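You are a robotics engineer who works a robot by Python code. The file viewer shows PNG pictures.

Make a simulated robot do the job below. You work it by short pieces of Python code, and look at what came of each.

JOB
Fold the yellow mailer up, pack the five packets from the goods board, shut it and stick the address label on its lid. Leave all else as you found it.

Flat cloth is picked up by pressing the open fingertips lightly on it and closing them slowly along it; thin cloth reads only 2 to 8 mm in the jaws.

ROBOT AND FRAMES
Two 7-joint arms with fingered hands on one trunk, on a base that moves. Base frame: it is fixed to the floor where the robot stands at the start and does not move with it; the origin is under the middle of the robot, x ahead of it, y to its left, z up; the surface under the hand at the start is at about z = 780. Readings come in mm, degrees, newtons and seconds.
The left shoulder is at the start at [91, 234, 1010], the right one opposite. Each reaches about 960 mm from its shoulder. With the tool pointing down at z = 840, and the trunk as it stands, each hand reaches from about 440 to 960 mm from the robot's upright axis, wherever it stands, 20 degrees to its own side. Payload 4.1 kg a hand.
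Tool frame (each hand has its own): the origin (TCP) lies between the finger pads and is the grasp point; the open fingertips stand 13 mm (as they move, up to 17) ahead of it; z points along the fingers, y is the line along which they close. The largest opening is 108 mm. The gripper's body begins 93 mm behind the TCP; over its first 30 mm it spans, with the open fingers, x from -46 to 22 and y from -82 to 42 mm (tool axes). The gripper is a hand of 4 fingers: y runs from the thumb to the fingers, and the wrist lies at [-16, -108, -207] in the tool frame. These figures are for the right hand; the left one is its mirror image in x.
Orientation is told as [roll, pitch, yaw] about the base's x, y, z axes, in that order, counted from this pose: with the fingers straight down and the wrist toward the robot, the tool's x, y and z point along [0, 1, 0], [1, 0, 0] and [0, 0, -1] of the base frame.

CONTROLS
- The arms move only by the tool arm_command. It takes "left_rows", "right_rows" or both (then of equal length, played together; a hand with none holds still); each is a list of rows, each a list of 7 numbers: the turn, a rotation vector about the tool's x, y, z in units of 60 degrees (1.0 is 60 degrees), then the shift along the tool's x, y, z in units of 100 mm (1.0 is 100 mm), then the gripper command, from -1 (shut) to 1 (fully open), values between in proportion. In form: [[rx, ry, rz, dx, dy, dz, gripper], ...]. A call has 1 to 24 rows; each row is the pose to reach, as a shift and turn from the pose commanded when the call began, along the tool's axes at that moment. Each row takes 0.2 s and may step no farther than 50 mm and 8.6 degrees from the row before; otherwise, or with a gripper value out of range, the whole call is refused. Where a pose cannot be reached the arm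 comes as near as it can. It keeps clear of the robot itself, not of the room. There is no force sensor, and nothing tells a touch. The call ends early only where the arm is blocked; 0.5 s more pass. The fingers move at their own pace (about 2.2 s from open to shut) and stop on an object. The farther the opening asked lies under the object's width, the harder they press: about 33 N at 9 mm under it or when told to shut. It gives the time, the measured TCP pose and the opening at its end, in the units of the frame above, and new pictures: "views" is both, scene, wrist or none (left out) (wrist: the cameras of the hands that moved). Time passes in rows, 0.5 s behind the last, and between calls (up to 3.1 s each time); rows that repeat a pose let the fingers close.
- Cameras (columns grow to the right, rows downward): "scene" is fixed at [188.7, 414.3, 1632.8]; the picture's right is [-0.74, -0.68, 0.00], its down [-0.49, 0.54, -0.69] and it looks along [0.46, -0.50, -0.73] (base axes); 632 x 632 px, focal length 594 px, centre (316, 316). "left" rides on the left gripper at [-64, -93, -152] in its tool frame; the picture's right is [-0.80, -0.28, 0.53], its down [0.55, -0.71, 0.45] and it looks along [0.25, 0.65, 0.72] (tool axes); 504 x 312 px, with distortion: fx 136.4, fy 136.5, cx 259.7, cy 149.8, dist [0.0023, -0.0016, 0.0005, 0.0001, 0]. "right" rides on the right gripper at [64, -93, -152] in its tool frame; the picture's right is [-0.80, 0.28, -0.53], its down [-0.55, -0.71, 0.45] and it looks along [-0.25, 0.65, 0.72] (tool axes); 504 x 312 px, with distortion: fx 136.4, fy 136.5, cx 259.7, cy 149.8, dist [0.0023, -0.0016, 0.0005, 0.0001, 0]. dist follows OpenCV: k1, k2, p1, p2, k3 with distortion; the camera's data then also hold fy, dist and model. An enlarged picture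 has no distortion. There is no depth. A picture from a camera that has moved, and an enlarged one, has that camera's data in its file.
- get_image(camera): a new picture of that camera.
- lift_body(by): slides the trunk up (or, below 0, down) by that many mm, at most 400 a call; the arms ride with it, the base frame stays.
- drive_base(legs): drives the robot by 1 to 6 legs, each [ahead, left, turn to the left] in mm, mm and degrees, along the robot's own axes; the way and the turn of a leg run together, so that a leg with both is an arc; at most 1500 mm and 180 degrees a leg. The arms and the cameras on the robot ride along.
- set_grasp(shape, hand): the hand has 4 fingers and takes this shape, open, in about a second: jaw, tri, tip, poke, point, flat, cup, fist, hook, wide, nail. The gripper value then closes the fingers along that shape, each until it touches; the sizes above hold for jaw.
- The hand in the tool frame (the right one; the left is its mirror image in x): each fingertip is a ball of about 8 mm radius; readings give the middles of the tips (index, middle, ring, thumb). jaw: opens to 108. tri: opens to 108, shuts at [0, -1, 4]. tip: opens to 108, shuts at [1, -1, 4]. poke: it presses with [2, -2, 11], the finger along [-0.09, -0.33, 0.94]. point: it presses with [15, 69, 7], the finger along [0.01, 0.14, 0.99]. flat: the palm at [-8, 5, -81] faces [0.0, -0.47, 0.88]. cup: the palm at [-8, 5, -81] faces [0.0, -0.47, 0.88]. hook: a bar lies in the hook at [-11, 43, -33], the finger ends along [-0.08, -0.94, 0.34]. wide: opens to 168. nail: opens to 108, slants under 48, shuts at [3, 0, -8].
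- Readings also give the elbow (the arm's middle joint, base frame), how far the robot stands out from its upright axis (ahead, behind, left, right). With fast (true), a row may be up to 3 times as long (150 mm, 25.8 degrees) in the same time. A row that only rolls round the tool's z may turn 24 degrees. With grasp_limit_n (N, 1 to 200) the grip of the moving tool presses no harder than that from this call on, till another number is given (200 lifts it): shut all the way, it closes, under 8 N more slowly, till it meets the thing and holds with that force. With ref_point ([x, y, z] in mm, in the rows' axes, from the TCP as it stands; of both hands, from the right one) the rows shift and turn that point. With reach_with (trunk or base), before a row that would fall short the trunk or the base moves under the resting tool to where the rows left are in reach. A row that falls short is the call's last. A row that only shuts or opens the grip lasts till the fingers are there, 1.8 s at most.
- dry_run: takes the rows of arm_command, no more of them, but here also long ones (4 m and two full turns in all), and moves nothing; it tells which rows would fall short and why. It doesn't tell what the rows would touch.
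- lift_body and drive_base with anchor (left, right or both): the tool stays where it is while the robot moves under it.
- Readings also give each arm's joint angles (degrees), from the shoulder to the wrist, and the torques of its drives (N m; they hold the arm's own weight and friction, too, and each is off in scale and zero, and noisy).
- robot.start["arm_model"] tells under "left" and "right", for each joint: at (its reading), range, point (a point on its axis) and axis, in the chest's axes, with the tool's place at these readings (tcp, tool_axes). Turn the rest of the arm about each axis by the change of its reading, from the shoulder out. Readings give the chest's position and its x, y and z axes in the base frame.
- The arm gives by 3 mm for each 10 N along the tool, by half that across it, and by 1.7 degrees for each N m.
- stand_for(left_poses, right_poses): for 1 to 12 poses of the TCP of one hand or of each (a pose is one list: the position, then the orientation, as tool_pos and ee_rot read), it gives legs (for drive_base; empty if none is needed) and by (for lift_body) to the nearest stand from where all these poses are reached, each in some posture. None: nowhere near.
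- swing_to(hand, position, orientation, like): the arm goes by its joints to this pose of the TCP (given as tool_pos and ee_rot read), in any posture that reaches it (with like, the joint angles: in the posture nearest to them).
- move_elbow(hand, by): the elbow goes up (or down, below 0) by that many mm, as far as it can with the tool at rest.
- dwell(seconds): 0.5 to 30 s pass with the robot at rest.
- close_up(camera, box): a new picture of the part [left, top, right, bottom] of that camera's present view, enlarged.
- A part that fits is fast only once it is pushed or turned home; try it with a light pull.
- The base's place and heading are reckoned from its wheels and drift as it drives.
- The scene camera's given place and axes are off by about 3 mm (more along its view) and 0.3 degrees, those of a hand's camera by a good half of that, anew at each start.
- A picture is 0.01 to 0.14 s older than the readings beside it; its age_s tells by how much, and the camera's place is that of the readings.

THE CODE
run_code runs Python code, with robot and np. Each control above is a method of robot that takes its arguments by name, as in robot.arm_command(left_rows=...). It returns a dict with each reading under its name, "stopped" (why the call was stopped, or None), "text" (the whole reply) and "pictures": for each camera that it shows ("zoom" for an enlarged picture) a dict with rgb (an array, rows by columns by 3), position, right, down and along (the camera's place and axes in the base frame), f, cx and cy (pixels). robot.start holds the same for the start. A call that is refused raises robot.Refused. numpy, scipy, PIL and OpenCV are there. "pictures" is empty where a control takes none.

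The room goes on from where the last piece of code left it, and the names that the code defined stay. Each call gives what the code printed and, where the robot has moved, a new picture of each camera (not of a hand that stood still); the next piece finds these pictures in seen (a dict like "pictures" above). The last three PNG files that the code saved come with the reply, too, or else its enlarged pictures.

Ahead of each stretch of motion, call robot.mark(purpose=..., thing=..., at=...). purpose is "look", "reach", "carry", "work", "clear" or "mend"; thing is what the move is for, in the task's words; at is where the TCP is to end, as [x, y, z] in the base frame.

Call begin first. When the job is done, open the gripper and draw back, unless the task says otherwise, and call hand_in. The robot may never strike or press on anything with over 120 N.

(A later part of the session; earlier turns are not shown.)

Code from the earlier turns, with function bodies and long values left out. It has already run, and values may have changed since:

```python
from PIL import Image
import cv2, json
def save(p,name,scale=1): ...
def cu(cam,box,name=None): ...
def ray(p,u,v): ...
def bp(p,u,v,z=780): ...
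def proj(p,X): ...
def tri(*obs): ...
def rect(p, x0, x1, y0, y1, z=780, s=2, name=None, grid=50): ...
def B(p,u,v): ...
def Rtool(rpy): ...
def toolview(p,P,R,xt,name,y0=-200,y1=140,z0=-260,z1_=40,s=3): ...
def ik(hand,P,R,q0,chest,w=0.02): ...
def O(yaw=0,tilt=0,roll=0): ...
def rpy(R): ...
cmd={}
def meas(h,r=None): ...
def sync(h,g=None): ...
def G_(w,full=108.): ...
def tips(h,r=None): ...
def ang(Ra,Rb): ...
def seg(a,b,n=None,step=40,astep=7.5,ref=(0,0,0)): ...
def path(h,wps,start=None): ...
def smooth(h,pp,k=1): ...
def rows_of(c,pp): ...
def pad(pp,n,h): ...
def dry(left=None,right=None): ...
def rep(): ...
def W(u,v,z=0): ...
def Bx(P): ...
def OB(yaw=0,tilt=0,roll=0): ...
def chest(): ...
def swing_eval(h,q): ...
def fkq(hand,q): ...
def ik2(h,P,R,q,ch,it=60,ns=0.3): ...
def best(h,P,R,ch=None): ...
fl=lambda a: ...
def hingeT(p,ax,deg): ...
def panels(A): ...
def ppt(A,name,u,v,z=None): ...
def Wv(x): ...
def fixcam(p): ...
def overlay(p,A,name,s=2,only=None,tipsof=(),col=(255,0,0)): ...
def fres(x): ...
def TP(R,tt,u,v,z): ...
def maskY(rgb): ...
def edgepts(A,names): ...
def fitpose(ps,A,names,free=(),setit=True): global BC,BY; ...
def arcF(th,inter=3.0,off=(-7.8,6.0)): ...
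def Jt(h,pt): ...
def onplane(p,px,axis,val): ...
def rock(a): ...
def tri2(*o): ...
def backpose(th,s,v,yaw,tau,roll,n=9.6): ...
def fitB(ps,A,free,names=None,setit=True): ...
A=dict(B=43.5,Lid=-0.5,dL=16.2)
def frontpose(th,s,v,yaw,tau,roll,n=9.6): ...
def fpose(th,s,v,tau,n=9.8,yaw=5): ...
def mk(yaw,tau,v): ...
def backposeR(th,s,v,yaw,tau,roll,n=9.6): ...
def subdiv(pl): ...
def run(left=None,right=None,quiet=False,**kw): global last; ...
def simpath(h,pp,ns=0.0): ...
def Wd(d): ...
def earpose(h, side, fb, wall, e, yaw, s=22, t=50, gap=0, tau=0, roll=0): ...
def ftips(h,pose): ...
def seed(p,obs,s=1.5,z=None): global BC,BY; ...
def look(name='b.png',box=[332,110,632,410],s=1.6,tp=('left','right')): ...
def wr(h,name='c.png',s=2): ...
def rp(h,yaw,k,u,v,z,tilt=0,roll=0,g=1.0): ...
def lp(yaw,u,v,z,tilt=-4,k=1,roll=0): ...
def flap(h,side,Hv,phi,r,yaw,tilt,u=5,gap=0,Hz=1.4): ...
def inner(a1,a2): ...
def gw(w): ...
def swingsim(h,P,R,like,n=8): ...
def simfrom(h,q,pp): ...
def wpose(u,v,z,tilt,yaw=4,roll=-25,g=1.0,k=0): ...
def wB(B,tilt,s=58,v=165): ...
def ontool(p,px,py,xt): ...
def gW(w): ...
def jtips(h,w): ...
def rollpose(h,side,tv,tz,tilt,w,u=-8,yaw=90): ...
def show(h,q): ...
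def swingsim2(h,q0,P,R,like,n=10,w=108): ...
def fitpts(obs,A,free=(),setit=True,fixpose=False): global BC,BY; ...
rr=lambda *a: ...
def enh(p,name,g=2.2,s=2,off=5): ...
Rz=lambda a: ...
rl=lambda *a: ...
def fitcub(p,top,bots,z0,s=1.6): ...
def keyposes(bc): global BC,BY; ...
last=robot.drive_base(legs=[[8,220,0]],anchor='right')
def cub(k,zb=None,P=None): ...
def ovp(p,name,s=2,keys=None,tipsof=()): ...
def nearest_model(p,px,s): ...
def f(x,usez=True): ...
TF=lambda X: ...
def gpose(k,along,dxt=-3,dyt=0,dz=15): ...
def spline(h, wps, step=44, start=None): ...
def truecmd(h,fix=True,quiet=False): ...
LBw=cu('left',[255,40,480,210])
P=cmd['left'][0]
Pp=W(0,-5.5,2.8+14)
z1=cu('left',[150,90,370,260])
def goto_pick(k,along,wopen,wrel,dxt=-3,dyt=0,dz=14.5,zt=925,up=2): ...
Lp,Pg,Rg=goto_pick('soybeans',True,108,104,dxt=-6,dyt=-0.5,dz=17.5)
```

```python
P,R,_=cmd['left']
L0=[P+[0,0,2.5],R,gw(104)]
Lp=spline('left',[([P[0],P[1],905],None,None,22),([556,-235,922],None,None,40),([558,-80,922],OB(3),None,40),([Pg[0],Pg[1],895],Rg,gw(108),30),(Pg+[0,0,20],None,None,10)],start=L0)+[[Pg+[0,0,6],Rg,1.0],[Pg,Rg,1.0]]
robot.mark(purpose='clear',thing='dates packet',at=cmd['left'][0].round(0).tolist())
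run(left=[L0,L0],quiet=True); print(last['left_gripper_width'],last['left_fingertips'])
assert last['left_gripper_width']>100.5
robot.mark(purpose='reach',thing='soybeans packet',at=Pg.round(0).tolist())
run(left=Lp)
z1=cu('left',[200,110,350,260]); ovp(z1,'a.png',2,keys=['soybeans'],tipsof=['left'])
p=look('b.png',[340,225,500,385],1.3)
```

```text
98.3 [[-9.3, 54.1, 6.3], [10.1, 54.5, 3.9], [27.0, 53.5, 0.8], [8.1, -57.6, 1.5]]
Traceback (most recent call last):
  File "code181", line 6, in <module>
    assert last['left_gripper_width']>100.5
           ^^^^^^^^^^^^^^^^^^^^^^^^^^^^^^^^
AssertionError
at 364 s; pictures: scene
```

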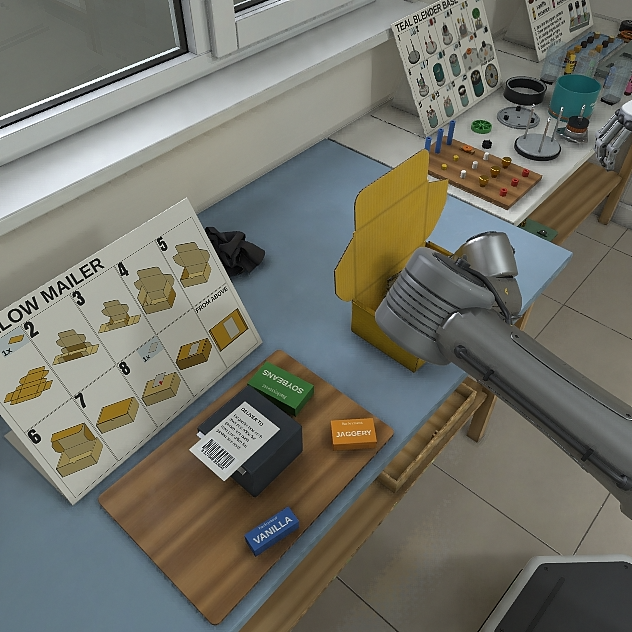

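```python
L0[2]=gw(105)
run(left=[L0])
z1=cu('left',[150,90,370,260]); overlay(z1,A,'a.png',s=2,tipsof=['left'])
```

```text
t 369.3
  left [ 584.8 -302.8  800.7] [ 0.1 -0.1  0.3] err [0.5 0.9 1.6] 0.2 w 97.6 q [  98.   21. -110.   97.   52.  -62.  116.] elb [ 399.    7. 1171.]
     tips tool [[-8.8, 48.0, 7.5], [10.6, 55.3, 4.1], [27.4, 55.5, 1.1], [6.9, -60.5, 0.4]]
  right [ 442.7 -741.4  989.8] [ 0.2 -0.3 50.4] err [ 0.5 -0.4 -0.6] 0.2 w 51.8 q [ 47. 106. -44. 101. 132. -61. -46.] elb [  41. -812. 1221.]
     tips tool [[9.5, 34.2, 3.4], [-9.9, 35.3, 4.2], [-27.6, 35.1, 0.0], [-2.7, -34.9, 3.2]]
at 370 s; pictures: scene, a.png
```

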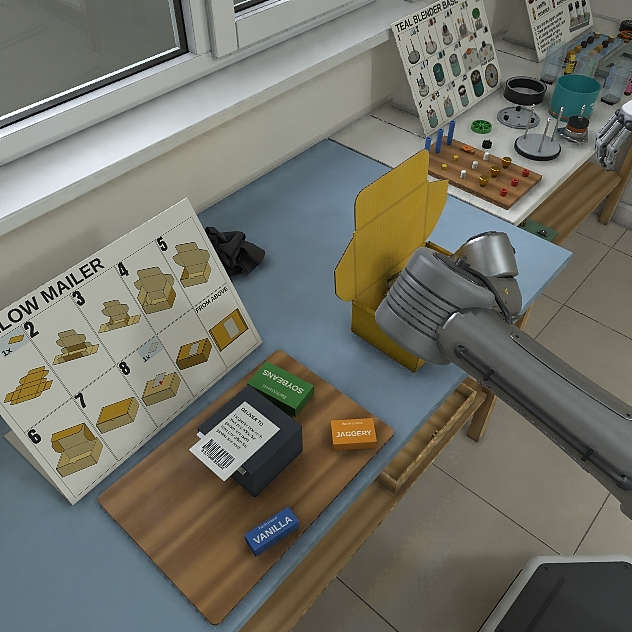

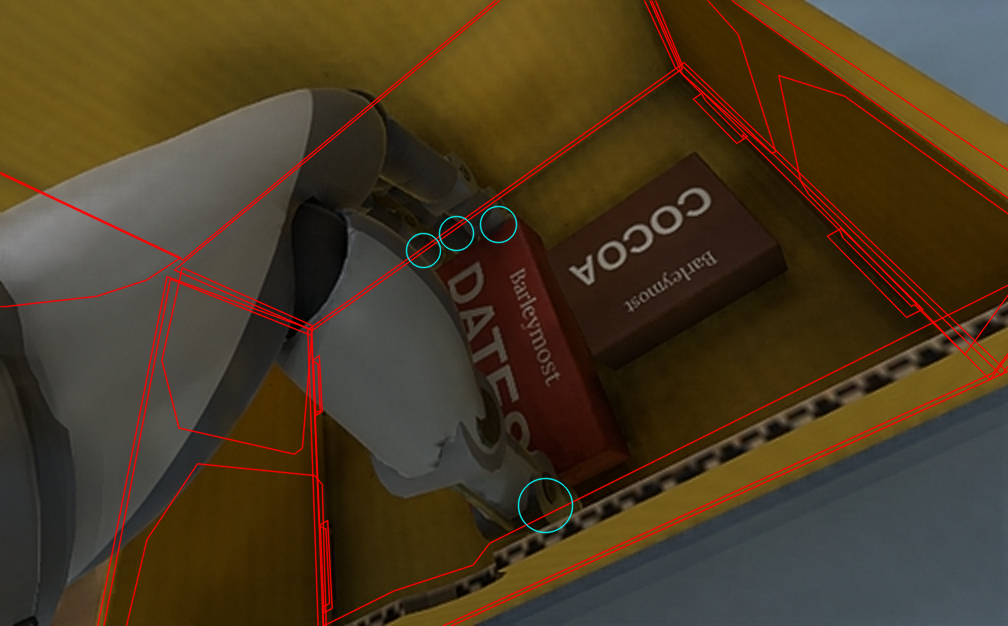

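```python
P,R,g=cmd['left']
run(left=[[P+[-1,0,4],R,g],[P+[-1.5,0,10],R,g]])
z1=cu('left',[150,90,370,260]); overlay(z1,A,'a.png',s=2,tipsof=['left'])
```

```text
t 372.5
  left [ 583.1 -302.9  808.8] [0.1 0.  0.3] err [ 0.3  0.8 -0.3] 0.2 w 97.5 q [  98.   22. -109.   98.   53.  -62.  115.] elb [ 396.    8. 1177.]
     tips tool [[-9.1, 45.1, 7.7], [10.6, 55.3, 4.1], [27.4, 55.5, 1.1], [6.6, -61.5, 1.0]]
  right [ 442.7 -741.4  989.8] [ 0.2 -0.3 50.4] err [ 0.5 -0.4 -0.6] 0.2 w 51.8 q [ 47. 106. -44. 101. 132. -61. -46.] elb [  41. -812. 1221.]
     tips tool [[9.5, 34.2, 3.4], [-9.9, 35.3, 4.2], [-27.6, 35.1, 0.0], [-2.7, -34.9, 3.2]]
at 373 s; pictures: scene, left, a.png
```

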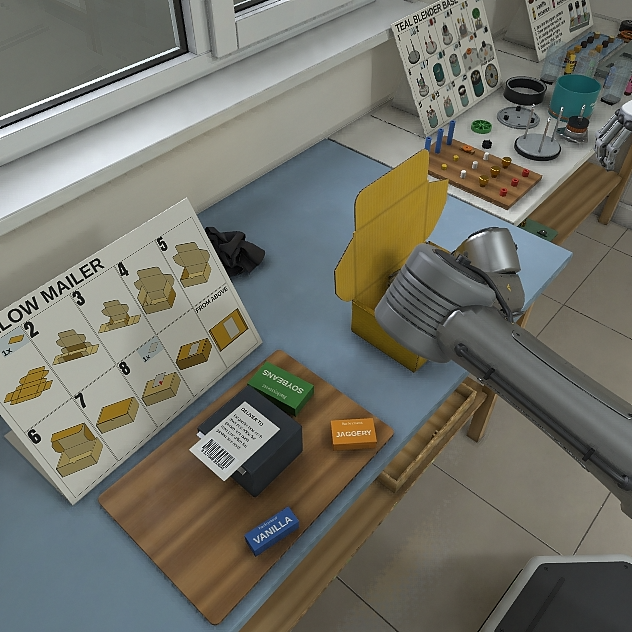

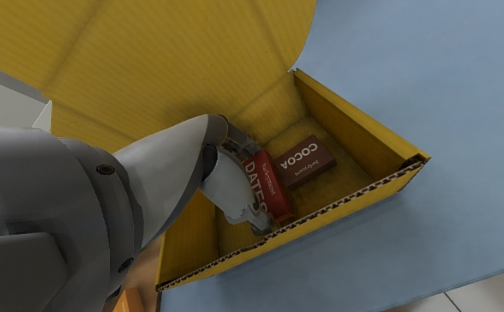

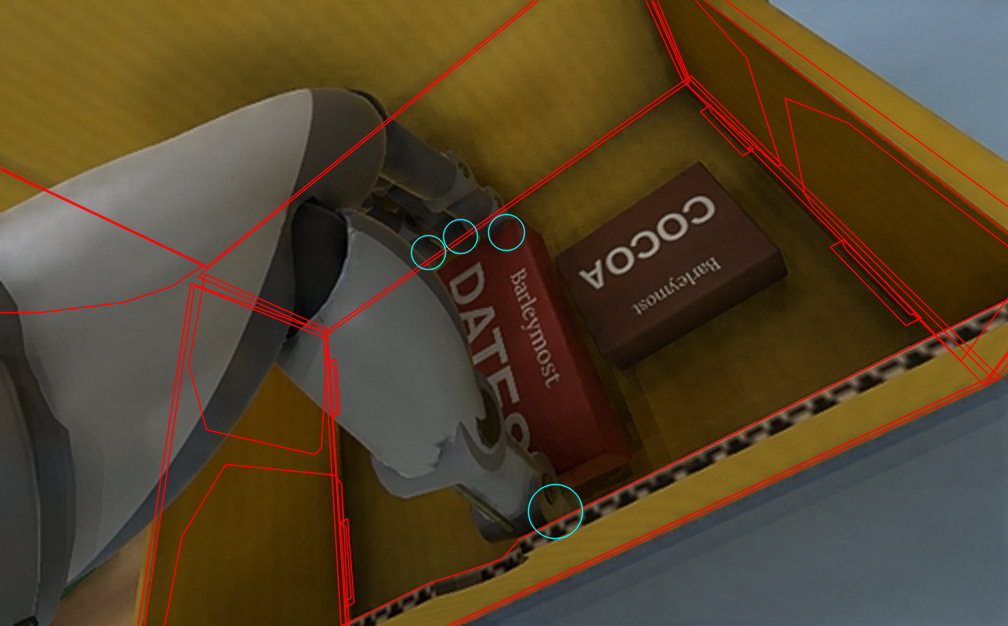

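```python
z=cu('left',[225,120,295,175]); enh(z,'a.png',0.55,2.4)
z=cu('left',[230,175,310,245]); enh(z,'b.png',0.55,2.4)
print(last['text'])
```

```text
time: 372.5
left_tool_pos: [583.1, -302.9, 808.8]
left_ee_rot: [0.1, 0.0, 0.3]
left_gripper_width: 97.5
left_shape: jaw
left_fingertips: [[-9.1, 45.1, 7.7], [10.6, 55.3, 4.1], [27.4, 55.5, 1.1], [6.6, -61.5, 1.0]]
left_joint angles: [98.5, 21.9, -109.4, 97.7, 52.9, -62.2, 115.3]
left_joint torques: [23.93, 7.61, 10.83, -2.62, -1.4, -0.4, -0.15]
left_elbow: [395.7, 8.4, 1176.9]
right_tool_pos: [442.7, -741.4, 989.8]
right_ee_rot: [0.2, -0.3, 50.4]
right_gripper_width: 51.8
right_shape: jaw
right_fingertips: [[9.5, 34.2, 3.4], [-9.9, 35.3, 4.2], [-27.6, 35.1, 0.0], [-2.7, -34.9, 3.2]]
right_joint angles: [46.9, 106.1, -44.5, 100.8, 132.3, -61.0, -45.9]
right_joint torques: [11.87, 16.0, 10.23, -1.52, -0.3, 0.56, 0.15]
right_elbow: [41.2, -812.5, 1221.3]
left joints allow a turn about the tool's z of: [140.0, -100.0]
trunk travel left (down, up): [-615.0, 325.0]
robot x, y, heading: [-78.5, -208.1, -0.3]
stands out: [741.0, 289.0, 307.0, 678.0]
chest position: [-74.1, -209.4, 1107.6]
chest axes: [[1.0, -0.0076, -0.0039], [0.0076, 1.0, 0.0025], [0.0038, -0.0025, 1.0]]
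at 375 s; pictures: a.png, b.png
```

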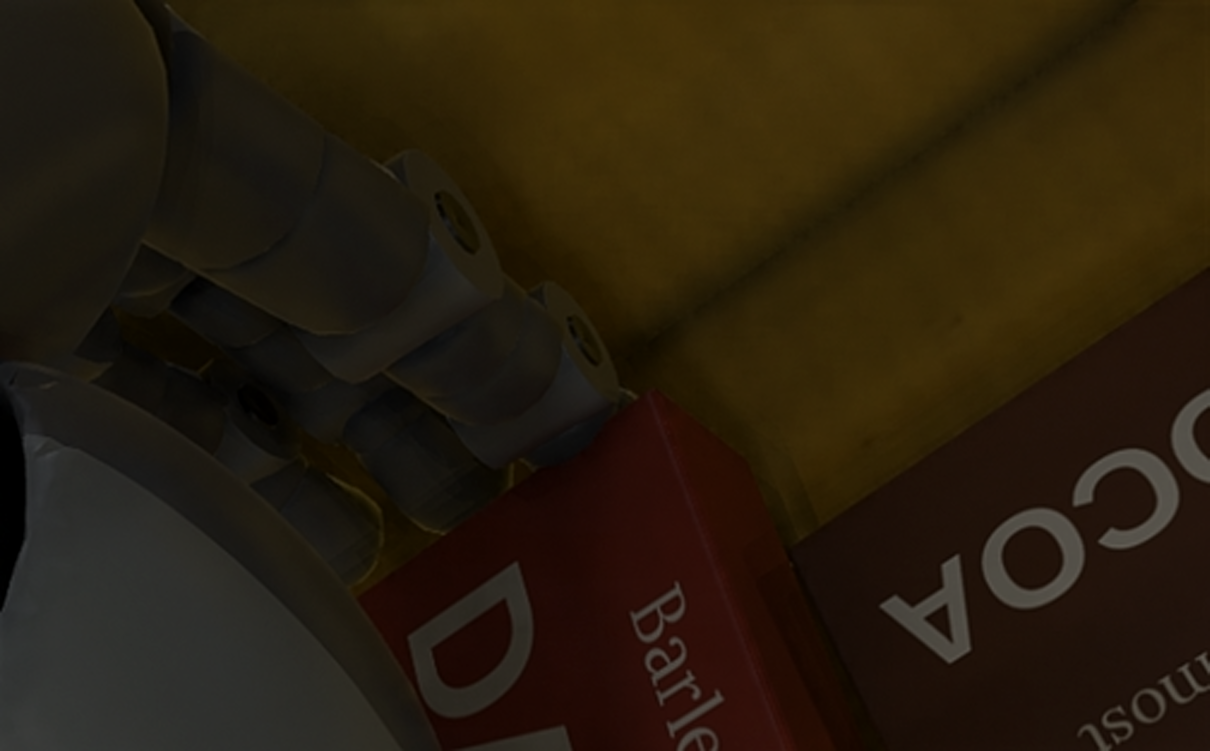

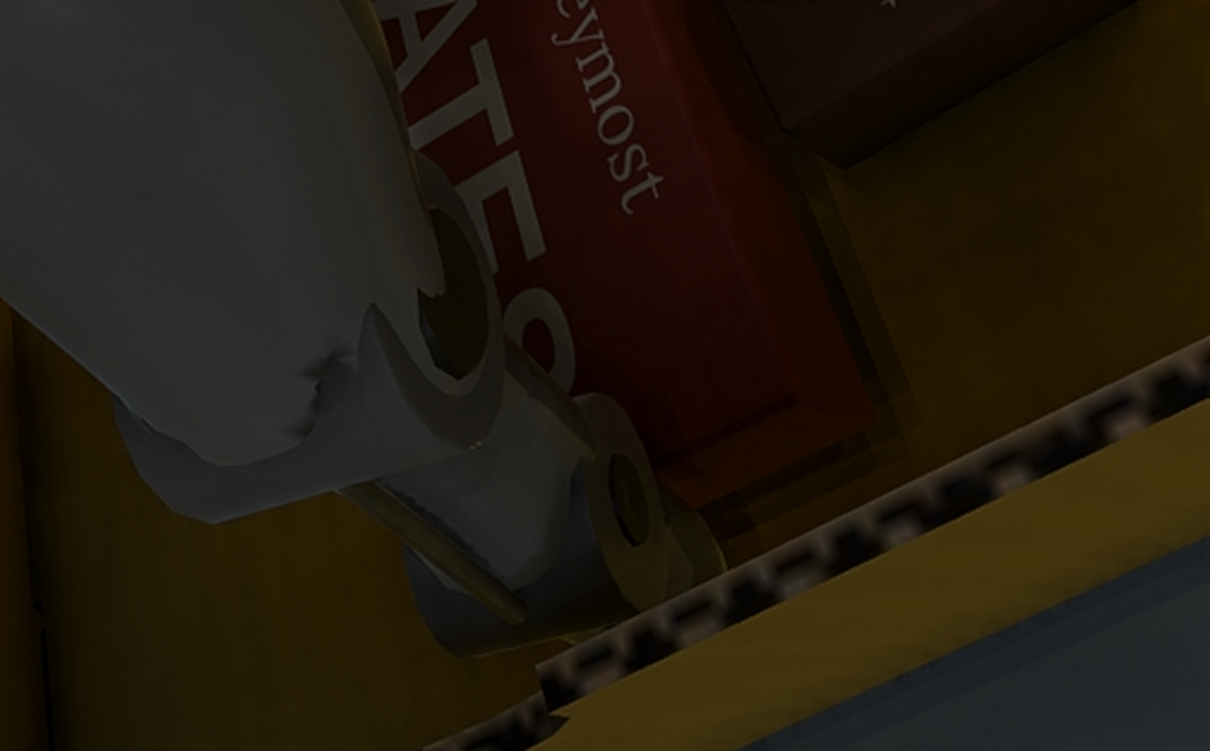

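```python
robot.mark(purpose='mend',thing='dates packet',at=W(0,-5.5,22).round(0).tolist())
P,R,g=cmd['left']
run(left=[[P+[1,0,-7.5],R,g],[P+[1,0,-7.5],R,1.0]],grasp_limit_n=200)
z1=cu('left',[150,90,370,260]); overlay(z1,A,'a.png',s=2,tipsof=['left'])
```

```text
t 380.7
  left [ 585.3 -303.6  800.7] [0.1 0.  0.3] err [ 1.5  0.1 -0.9] 0.2 w 98.6 q [  98.   21. -110.   97.   52.  -62.  115.] elb [ 397.    8. 1171.]
     tips tool [[-8.5, 46.5, 7.3], [9.0, 56.2, 3.9], [26.2, 55.5, 0.8], [6.6, -61.5, 1.0]]
  right [ 442.8 -741.4  989.7] [ 0.2 -0.3 50.4] err [ 0.6 -0.4 -0.7] 0.2 w 51.8 q [ 47. 106. -44. 101. 132. -61. -46.] elb [  41. -812. 1221.]
     tips tool [[9.5, 34.2, 3.4], [-9.9, 35.3, 4.2], [-27.6, 35.1, 0.0], [-2.7, -34.9, 3.2]]
at 381 s; pictures: scene, left, a.png
```

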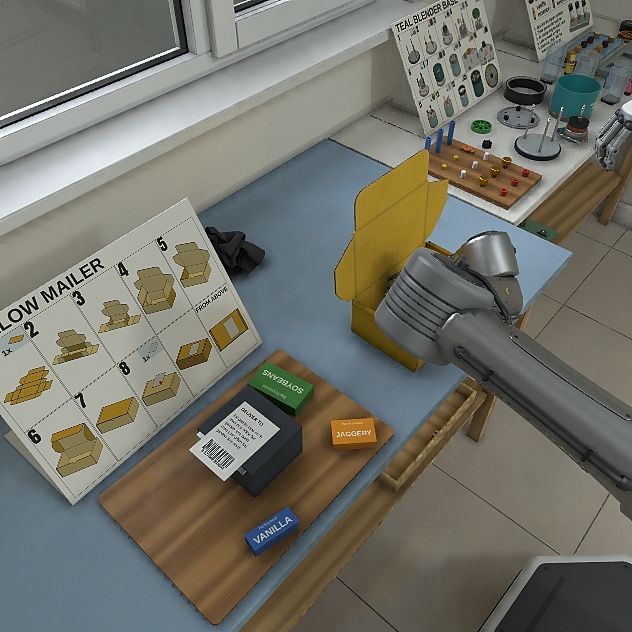

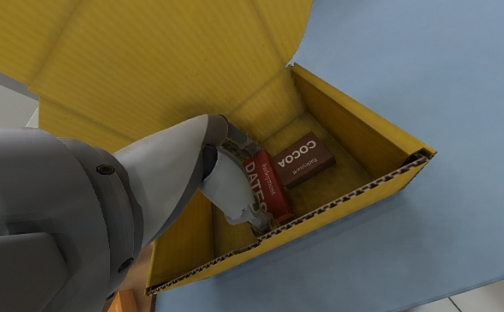

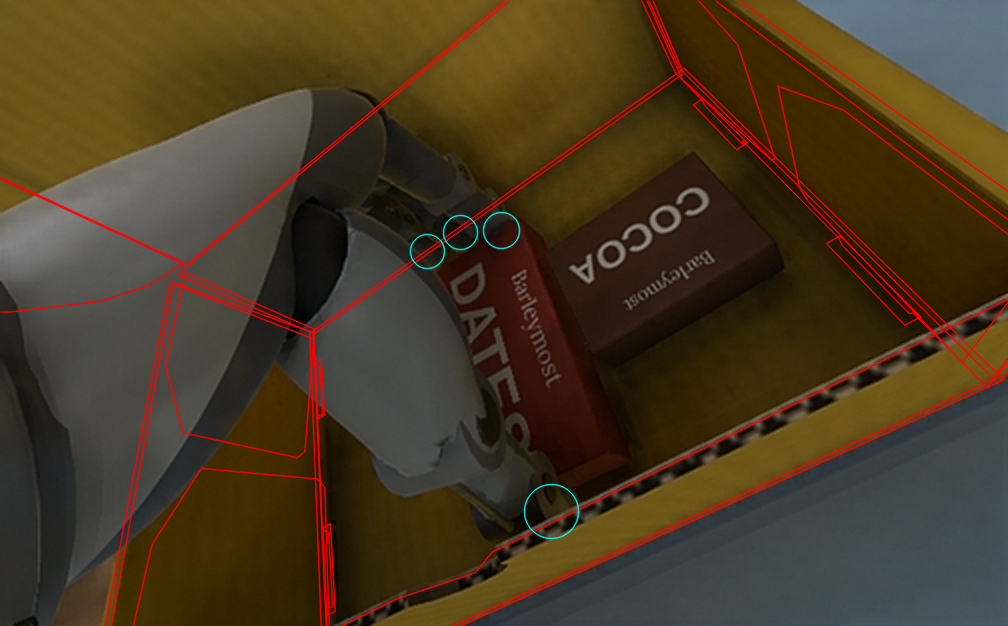

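```python
p=look('a.png',[340,225,500,385],1.6)
z4=cu('right',[200,20,290,115]); overlay(z4,A,'b.png',s=2.5,tipsof=['left'])
z=cu('left',[190,105,310,180]); enh(z,'c.png',1.8,2.4)
```

```text
at 384 s; pictures: a.png, b.png, c.png
```

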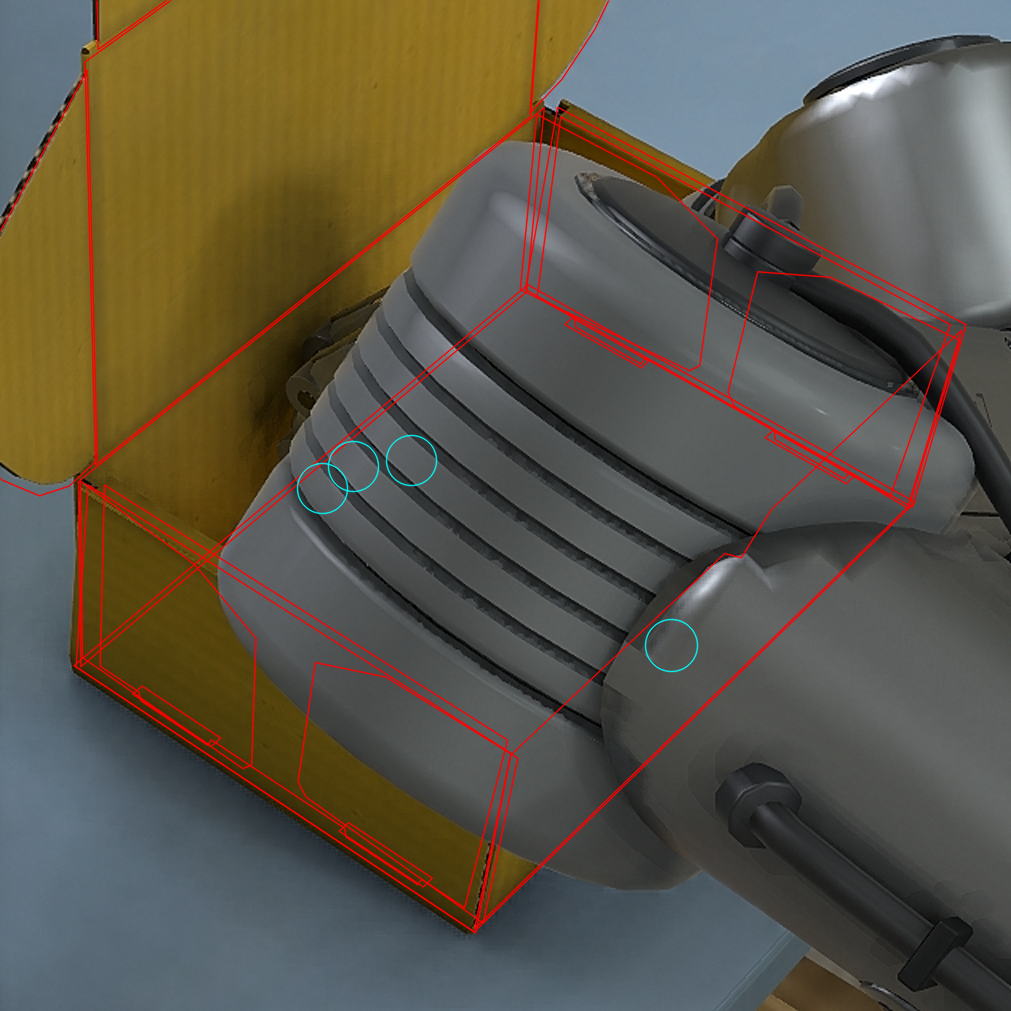

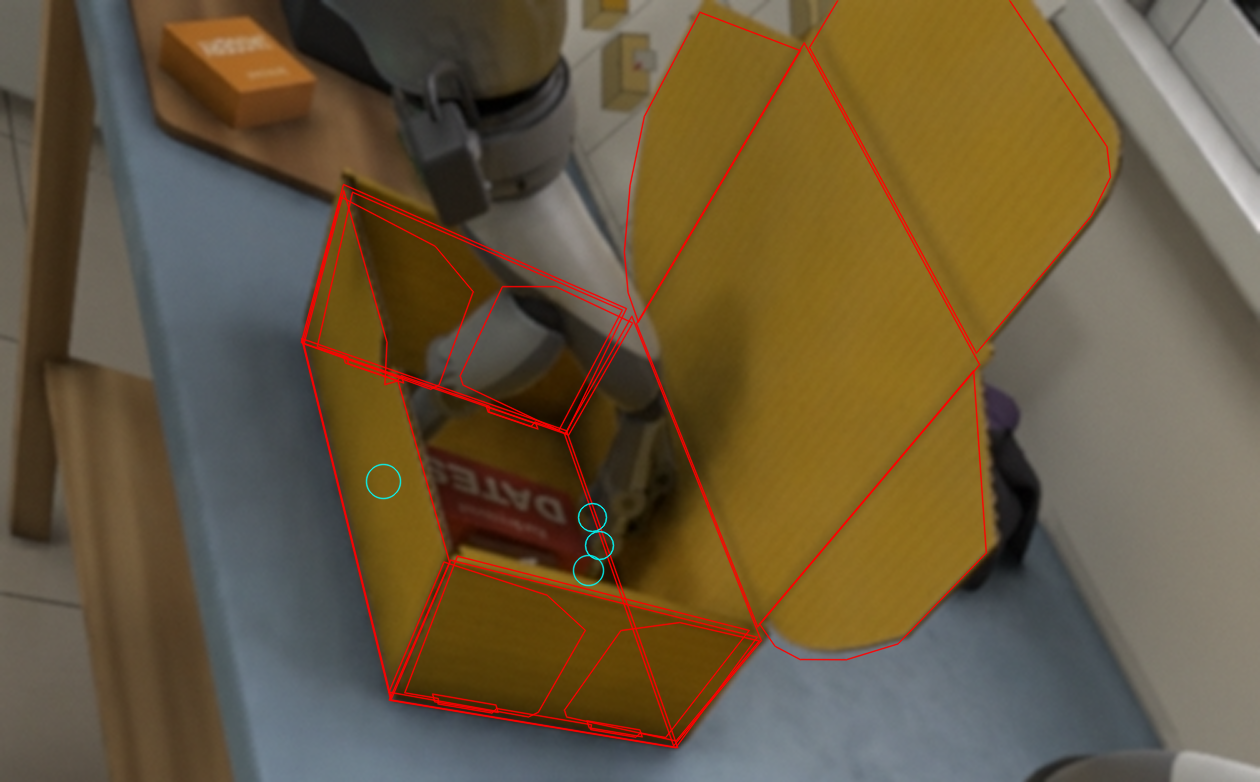

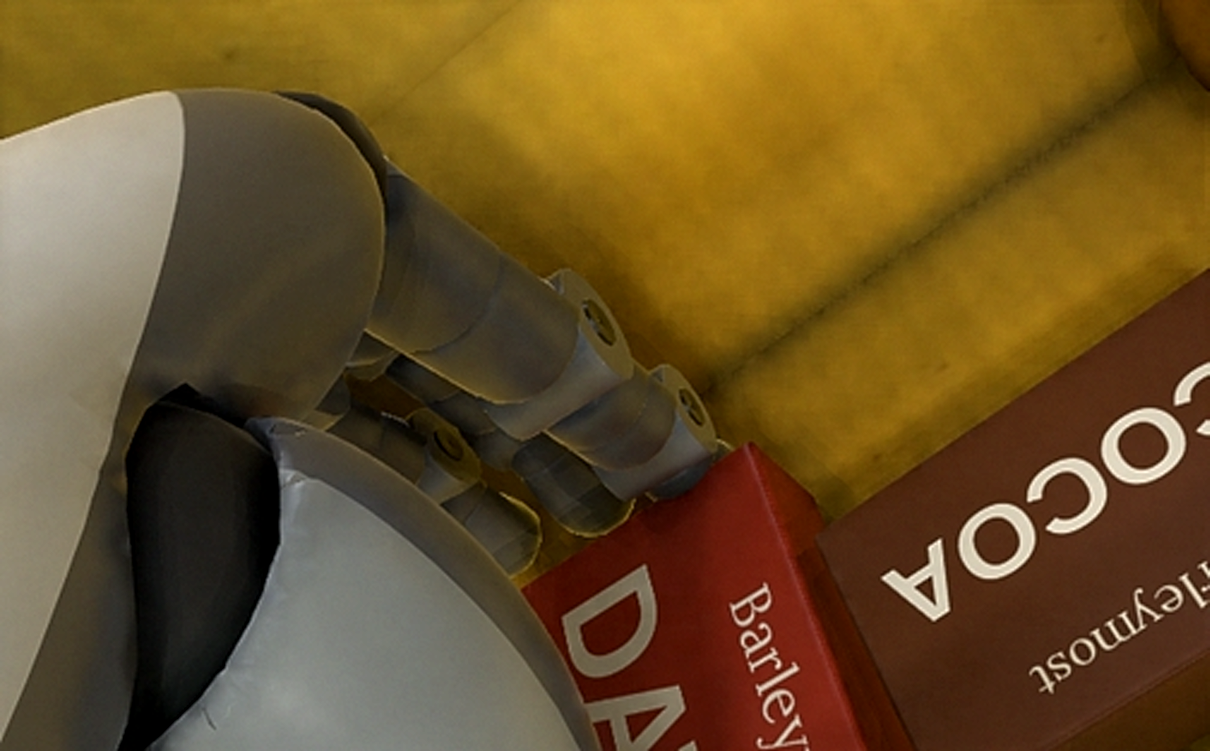

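```python
z1=cu('left',[225,130,315,240]); enh(z1,'a.png',2.0,3)
print(z1['rgb'].shape)
```

```text
(313, 504, 3)
at 386 s; pictures: a.png
```

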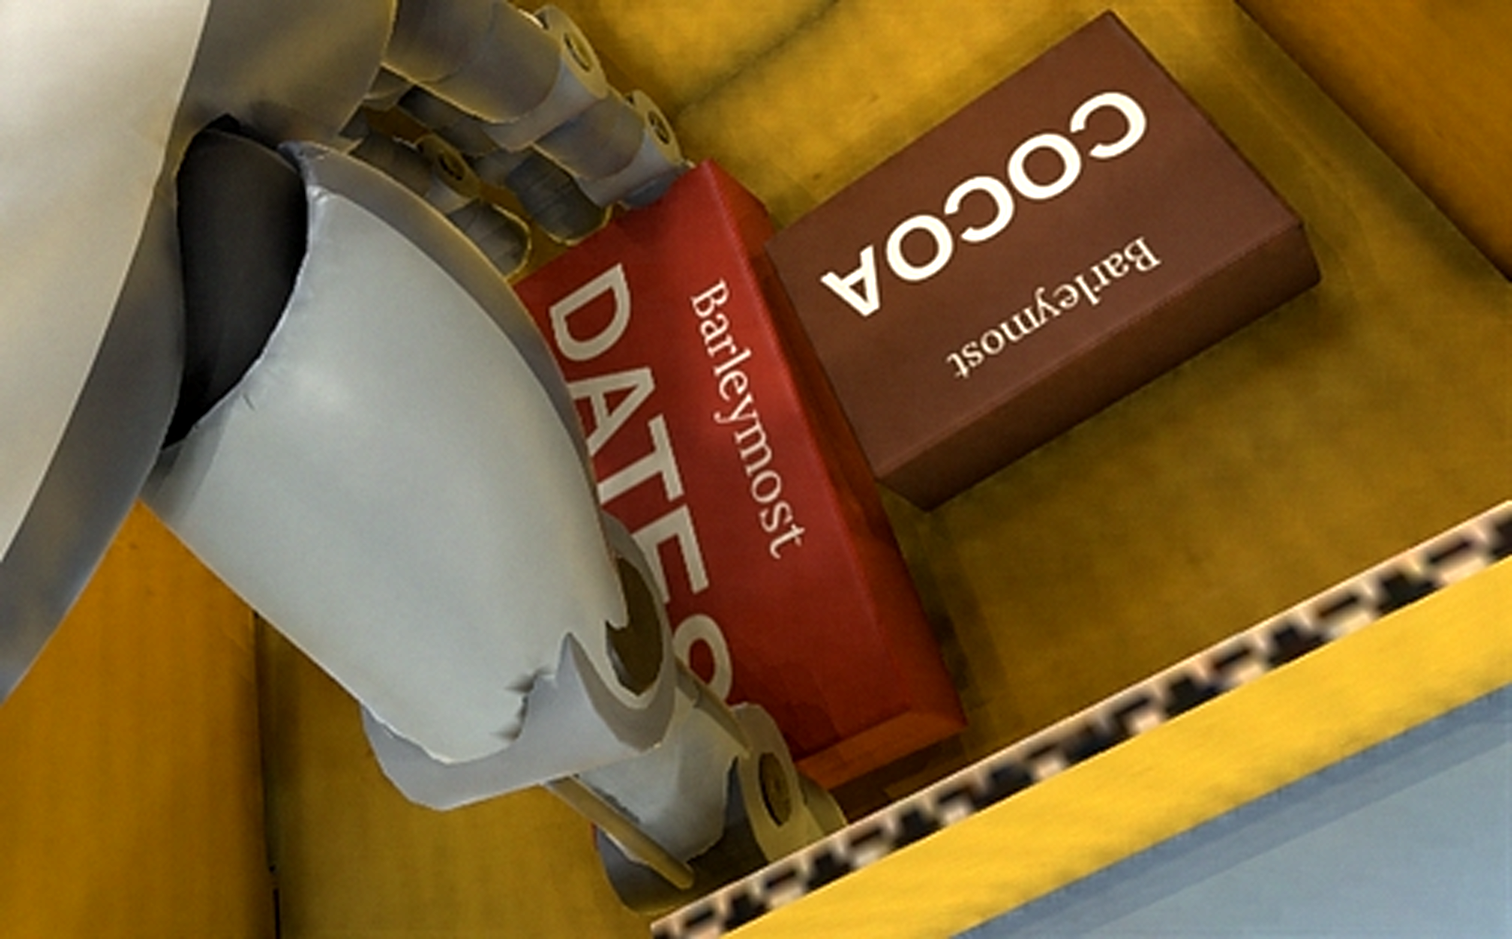

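```python
Pm,Rm=meas('left')
for zt in (802.,803.,804.5):
    o=[]
    for px,z in [((708,162),zt),((912,710),zt),((967,724),zt-17.1),((513,288),zt),((765,208),zt-17.1),((1108,12),zt+.8),((1303,222),zt+.8),((1321,279),zt-17.1),((927,511),zt-17.1),((880,477),zt+.8)]:
        o.append(((bp(z1,px[0]/3,px[1]/3,z)-Pm)@Rm).round(1).tolist())
    print(zt,o)
for X in tips('left'): print(proj(z1,X)*3)
```

```text
802.0 [[-21.4, 39.3, -1.3], [-17.4, -55.0, -1.3], [-18.3, -55.3, 15.8], [23.3, 40.8, -1.3], [-22.9, 37.0, 15.8], [-88.4, 18.3, -2.3], [-89.8, -25.6, -2.3], [-89.6, -25.8, 15.6], [-26.0, -27.3, 15.8], [-26.3, -27.0, -2.1]]
803.0 [[-21.7, 38.4, -2.3], [-17.8, -55.3, -2.3], [-18.6, -55.5, 14.8], [22.7, 39.9, -2.3], [-23.2, 36.2, 14.8], [-88.3, 17.5, -3.3], [-89.7, -26.1, -3.3], [-89.4, -26.2, 14.6], [-26.2, -27.7, 14.8], [-26.6, -27.5, -3.1]]
804.5 [[-22.1, 37.1, -3.8], [-18.2, -55.7, -3.8], [-19.0, -55.9, 13.3], [21.8, 38.5, -3.8], [-23.5, 35.1, 13.3], [-88.0, 16.4, -4.8], [-89.4, -26.7, -4.8], [-89.2, -26.8, 13.1], [-26.6, -28.3, 13.3], [-27.0, -28.2, -4.6]]
[664.6 193.6]
[570.1 198.9]
[493.7 242. ]
[780.1 844.4]
at 386 s; pictures: none, as the robot has not moved
```

```python
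def toolray_x(p,px,P,R,x0):
    o,d=ray(p,*px); o=(o-P)@R; d=d@R; return (o+d*(x0-o[0])/d[0]).round(1)
Pb=np.array([628.1,254.7,803.5]); Rb=Rtool([0,0.1,-7.2])
enh(LBw,'b.png',1.5,2.5)
im=cv2.resize(LBw['rgb'][130:260,0:120],None,fx=8,fy=8,interpolation=cv2.INTER_CUBIC).astype(float); Image.fromarray(np.clip(im*1.7,0,255).astype(np.uint8)).save('b.png')
for x0 in (-17,-19):
    print('now PIP',toolray_x(z1,(578/3,50/3),Pm,Rm,x0),'DIP',toolray_x(z1,(657/3,122/3),Pm,Rm,x0),'thumb IP',toolray_x(z1,(773/3,785/3),Pm,Rm,-3),'before pin',toolray_x(LBw,(76/2.5,442/2.5),Pb,Rb,x0))
```

```text
now PIP [-17.   50.7 -30.1] DIP [-17.   49.9  -6.1] thumb IP [ -3.  -59.2 -16.1] before pin [-17.   46.5 -35. ]
now PIP [-19.   44.8 -35. ] DIP [-19.   44.1 -12. ] thumb IP [ -3.  -59.2 -16.1] before pin [-19.   40.9 -39.7]
at 386 s; pictures: b.png
```

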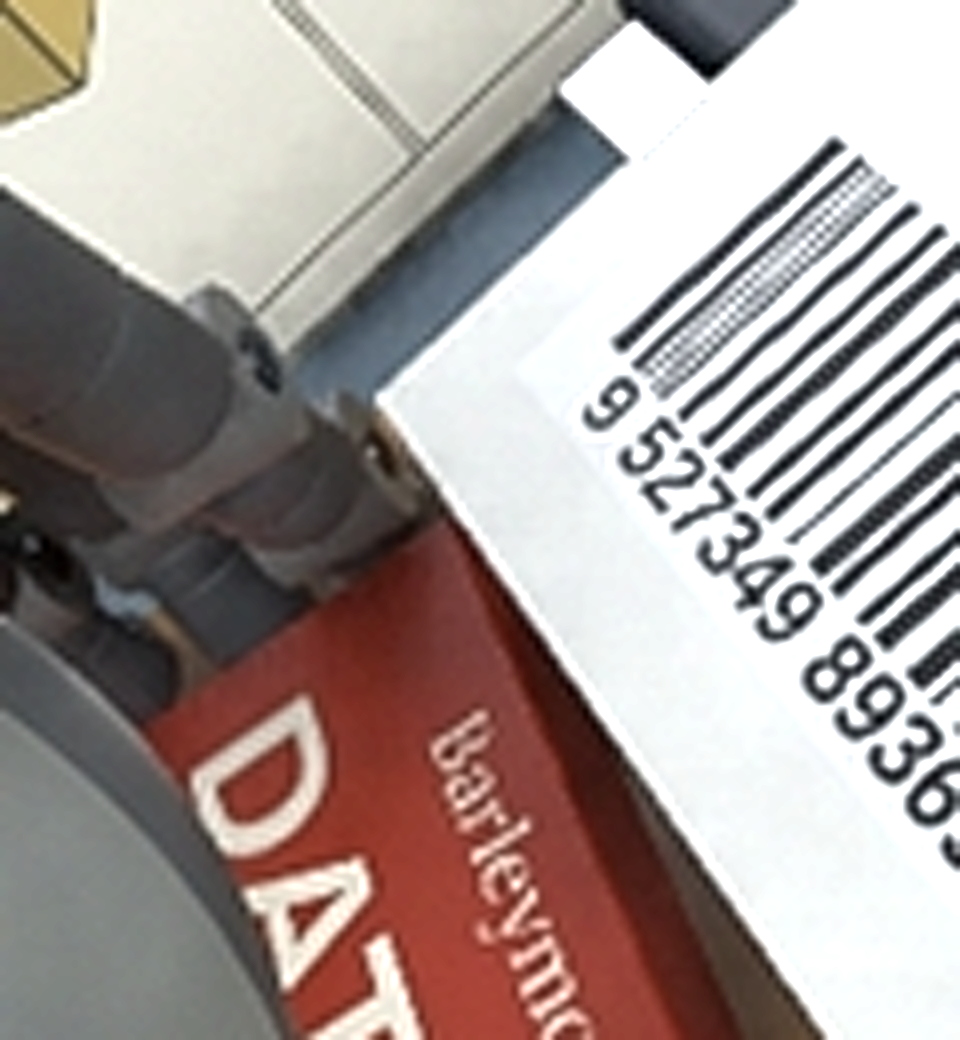

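```python
for x0 in (-15,-17):
    print('before PIP',toolray_x(LBw,(32.5,175),Pb,Rb,x0),'DIP',toolray_x(LBw,(47.3,186.5),Pb,Rb,x0),'now',toolray_x(z1,(578/3,50/3),Pm,Rm,x0),toolray_x(z1,(657/3,122/3),Pm,Rm,x0))
print([k for k in robot.start.keys()])
```

```text
before PIP [-15.   58.9 -25. ] DIP [-15.   62.2  -1.4] now [-15.   56.5 -25.1] [-15.   55.8  -0.2]
before PIP [-17.   53.  -29.9] DIP [-17.   56.2  -7.2] now [-17.   50.7 -30.1] [-17.   49.9  -6.1]
['stopped', 'text', 'time', 'left_tool_pos', 'left_ee_rot', 'left_gripper_width', 'left_shape', 'left_fingertips', 'left_joint angles', 'left_joint torques', 'left_elbow', 'right_tool_pos', 'right_ee_rot', 'right_gripper_width', 'right_shape', 'right_fingertips', 'right_joint angles', 'right_joint torques', 'right_elbow', 'trunk travel left (down, up)', 'robot x, y, heading', 'stands out', 'chest position', 'chest axes', 'pictures', 'arm_model']
at 386 s; pictures: none, as the robot has not moved
```

```python
last=robot.set_grasp(shape='jaw',hand='left'); cmd['left'][2]=1.0
print(last['text'][:300]); rep()
z1=cu('left',[150,90,370,260]); overlay(z1,A,'a.png',s=2,tipsof=['left'])
```

```text
time: 389.1
left_tool_pos: [585.1, -303.6, 801.0]
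left_ee_rot: [0.1, 0.0, 0.3]
left_gripper_width: 105.0
left_shape: jaw
left_fingertips: [[-8.6, 61.9, 3.7], [10.0, 61.5, 4.8], [27.1, 61.9, 0.8], [7.1, -60.9, 1.5]]
left_joint angles: [97.7, 21.4, -109.7, 97.0, 52.2, -62.1, 115.4]
left_joint torques:
t 389.1
  left [ 585.1 -303.6  801. ] [0.1 0.  0.3] err [ 1.3  0.1 -0.6] 0.2 w 105.0 q [  98.   21. -110.   97.   52.  -62.  115.] elb [ 397.    8. 1171.]
     tips tool [[-8.6, 61.9, 3.7], [10.0, 61.5, 4.8], [27.1, 61.9, 0.8], [7.1, -60.9, 1.5]]
  right [ 442.7 -741.4  989.7] [ 0.2 -0.3 50.4] err [ 0.5 -0.4 -0.7] 0.2 w 51.8 q [ 47. 106. -44. 101. 132. -61. -46.] elb [  41. -812. 1221.]
     tips tool [[9.5, 34.2, 3.4], [-9.9, 35.3, 4.2], [-27.6, 35.1, 0.0], [-2.7, -34.9, 3.2]]
at 389 s; pictures: scene, left, a.png
```

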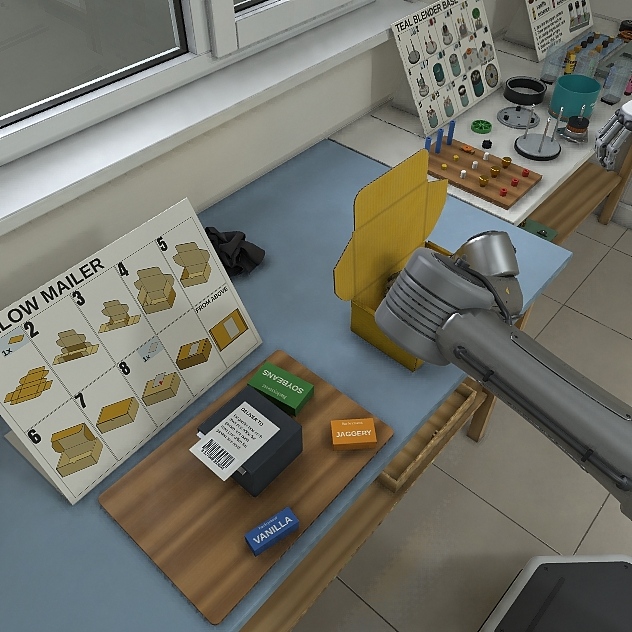

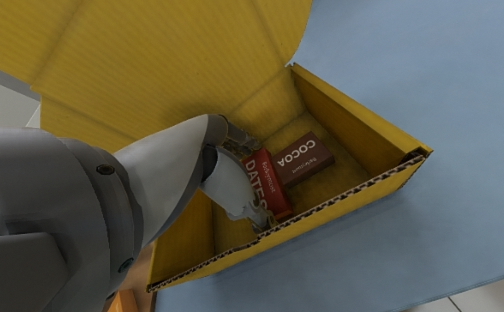

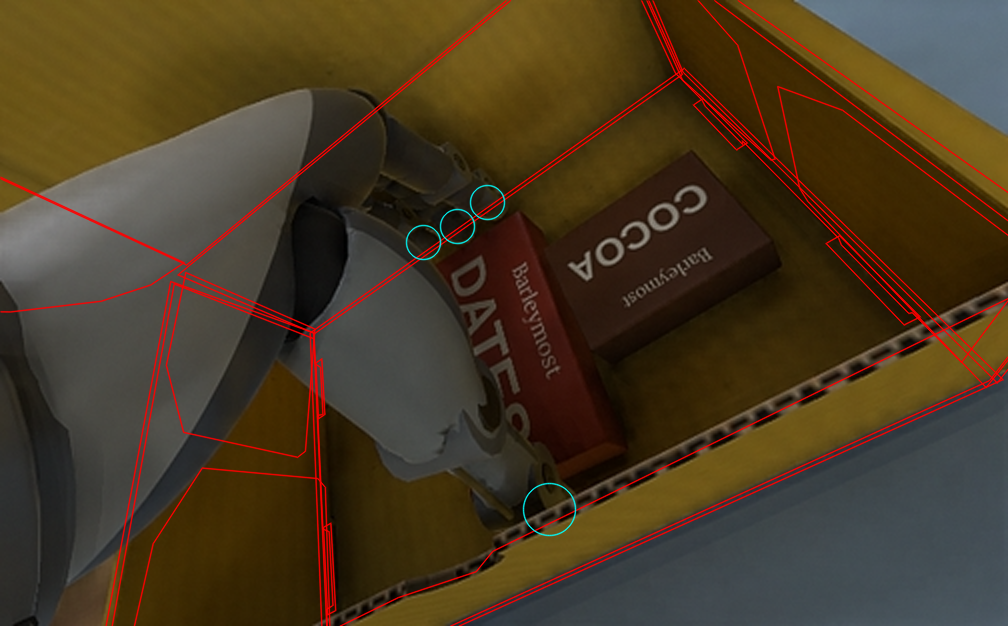

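```python
P,R,_=cmd['left']
Lp=[[P+[-0.5,0,8],R,1.0]]
Lp+=spline('left',[([P[0]-1,P[1],905],None,None,22),([555,-235,922],None,None,40),([557,-80,922],OB(3),None,40),([Pg[0],Pg[1],895],Rg,gw(108),30),(Pg+[0,0,20],None,None,10)],start=Lp[0])+[[Pg+[0,0,6],Rg,1.0],[Pg,Rg,1.0]]
robot.mark(purpose='reach',thing='soybeans packet',at=Pg.round(0).tolist())
run(left=Lp)
z1=cu('left',[200,110,350,260]); ovp(z1,'a.png',2,keys=['soybeans'],tipsof=['left'])
p=look('b.png',[340,225,500,385],1.6)
```

```text
t 392.9
  left [648.   13.2 809. ] [ 0.1  0.  11.2] err [-0.1  0.3  1. ] 0.3 w 105.2 q [  92.   55. -115.  104.   45.  -50.  106.] elb [ 337.  231. 1187.]
     tips tool [[-8.6, 61.9, 3.7], [10.2, 61.6, 4.7], [27.1, 61.9, 0.8], [7.1, -60.9, 1.5]]
  right [ 442.7 -741.2  989.9] [ 0.2 -0.3 50.4] err [ 0.5 -0.2 -0.5] 0.2 w 51.8 q [ 47. 106. -44. 100. 132. -61. -46.] elb [  42. -812. 1223.]
     tips tool [[9.5, 34.2, 3.4], [-9.9, 35.3, 4.2], [-27.6, 35.1, 0.0], [-2.7, -34.9, 3.2]]
at 393 s; pictures: scene, left, a.png, b.png
```

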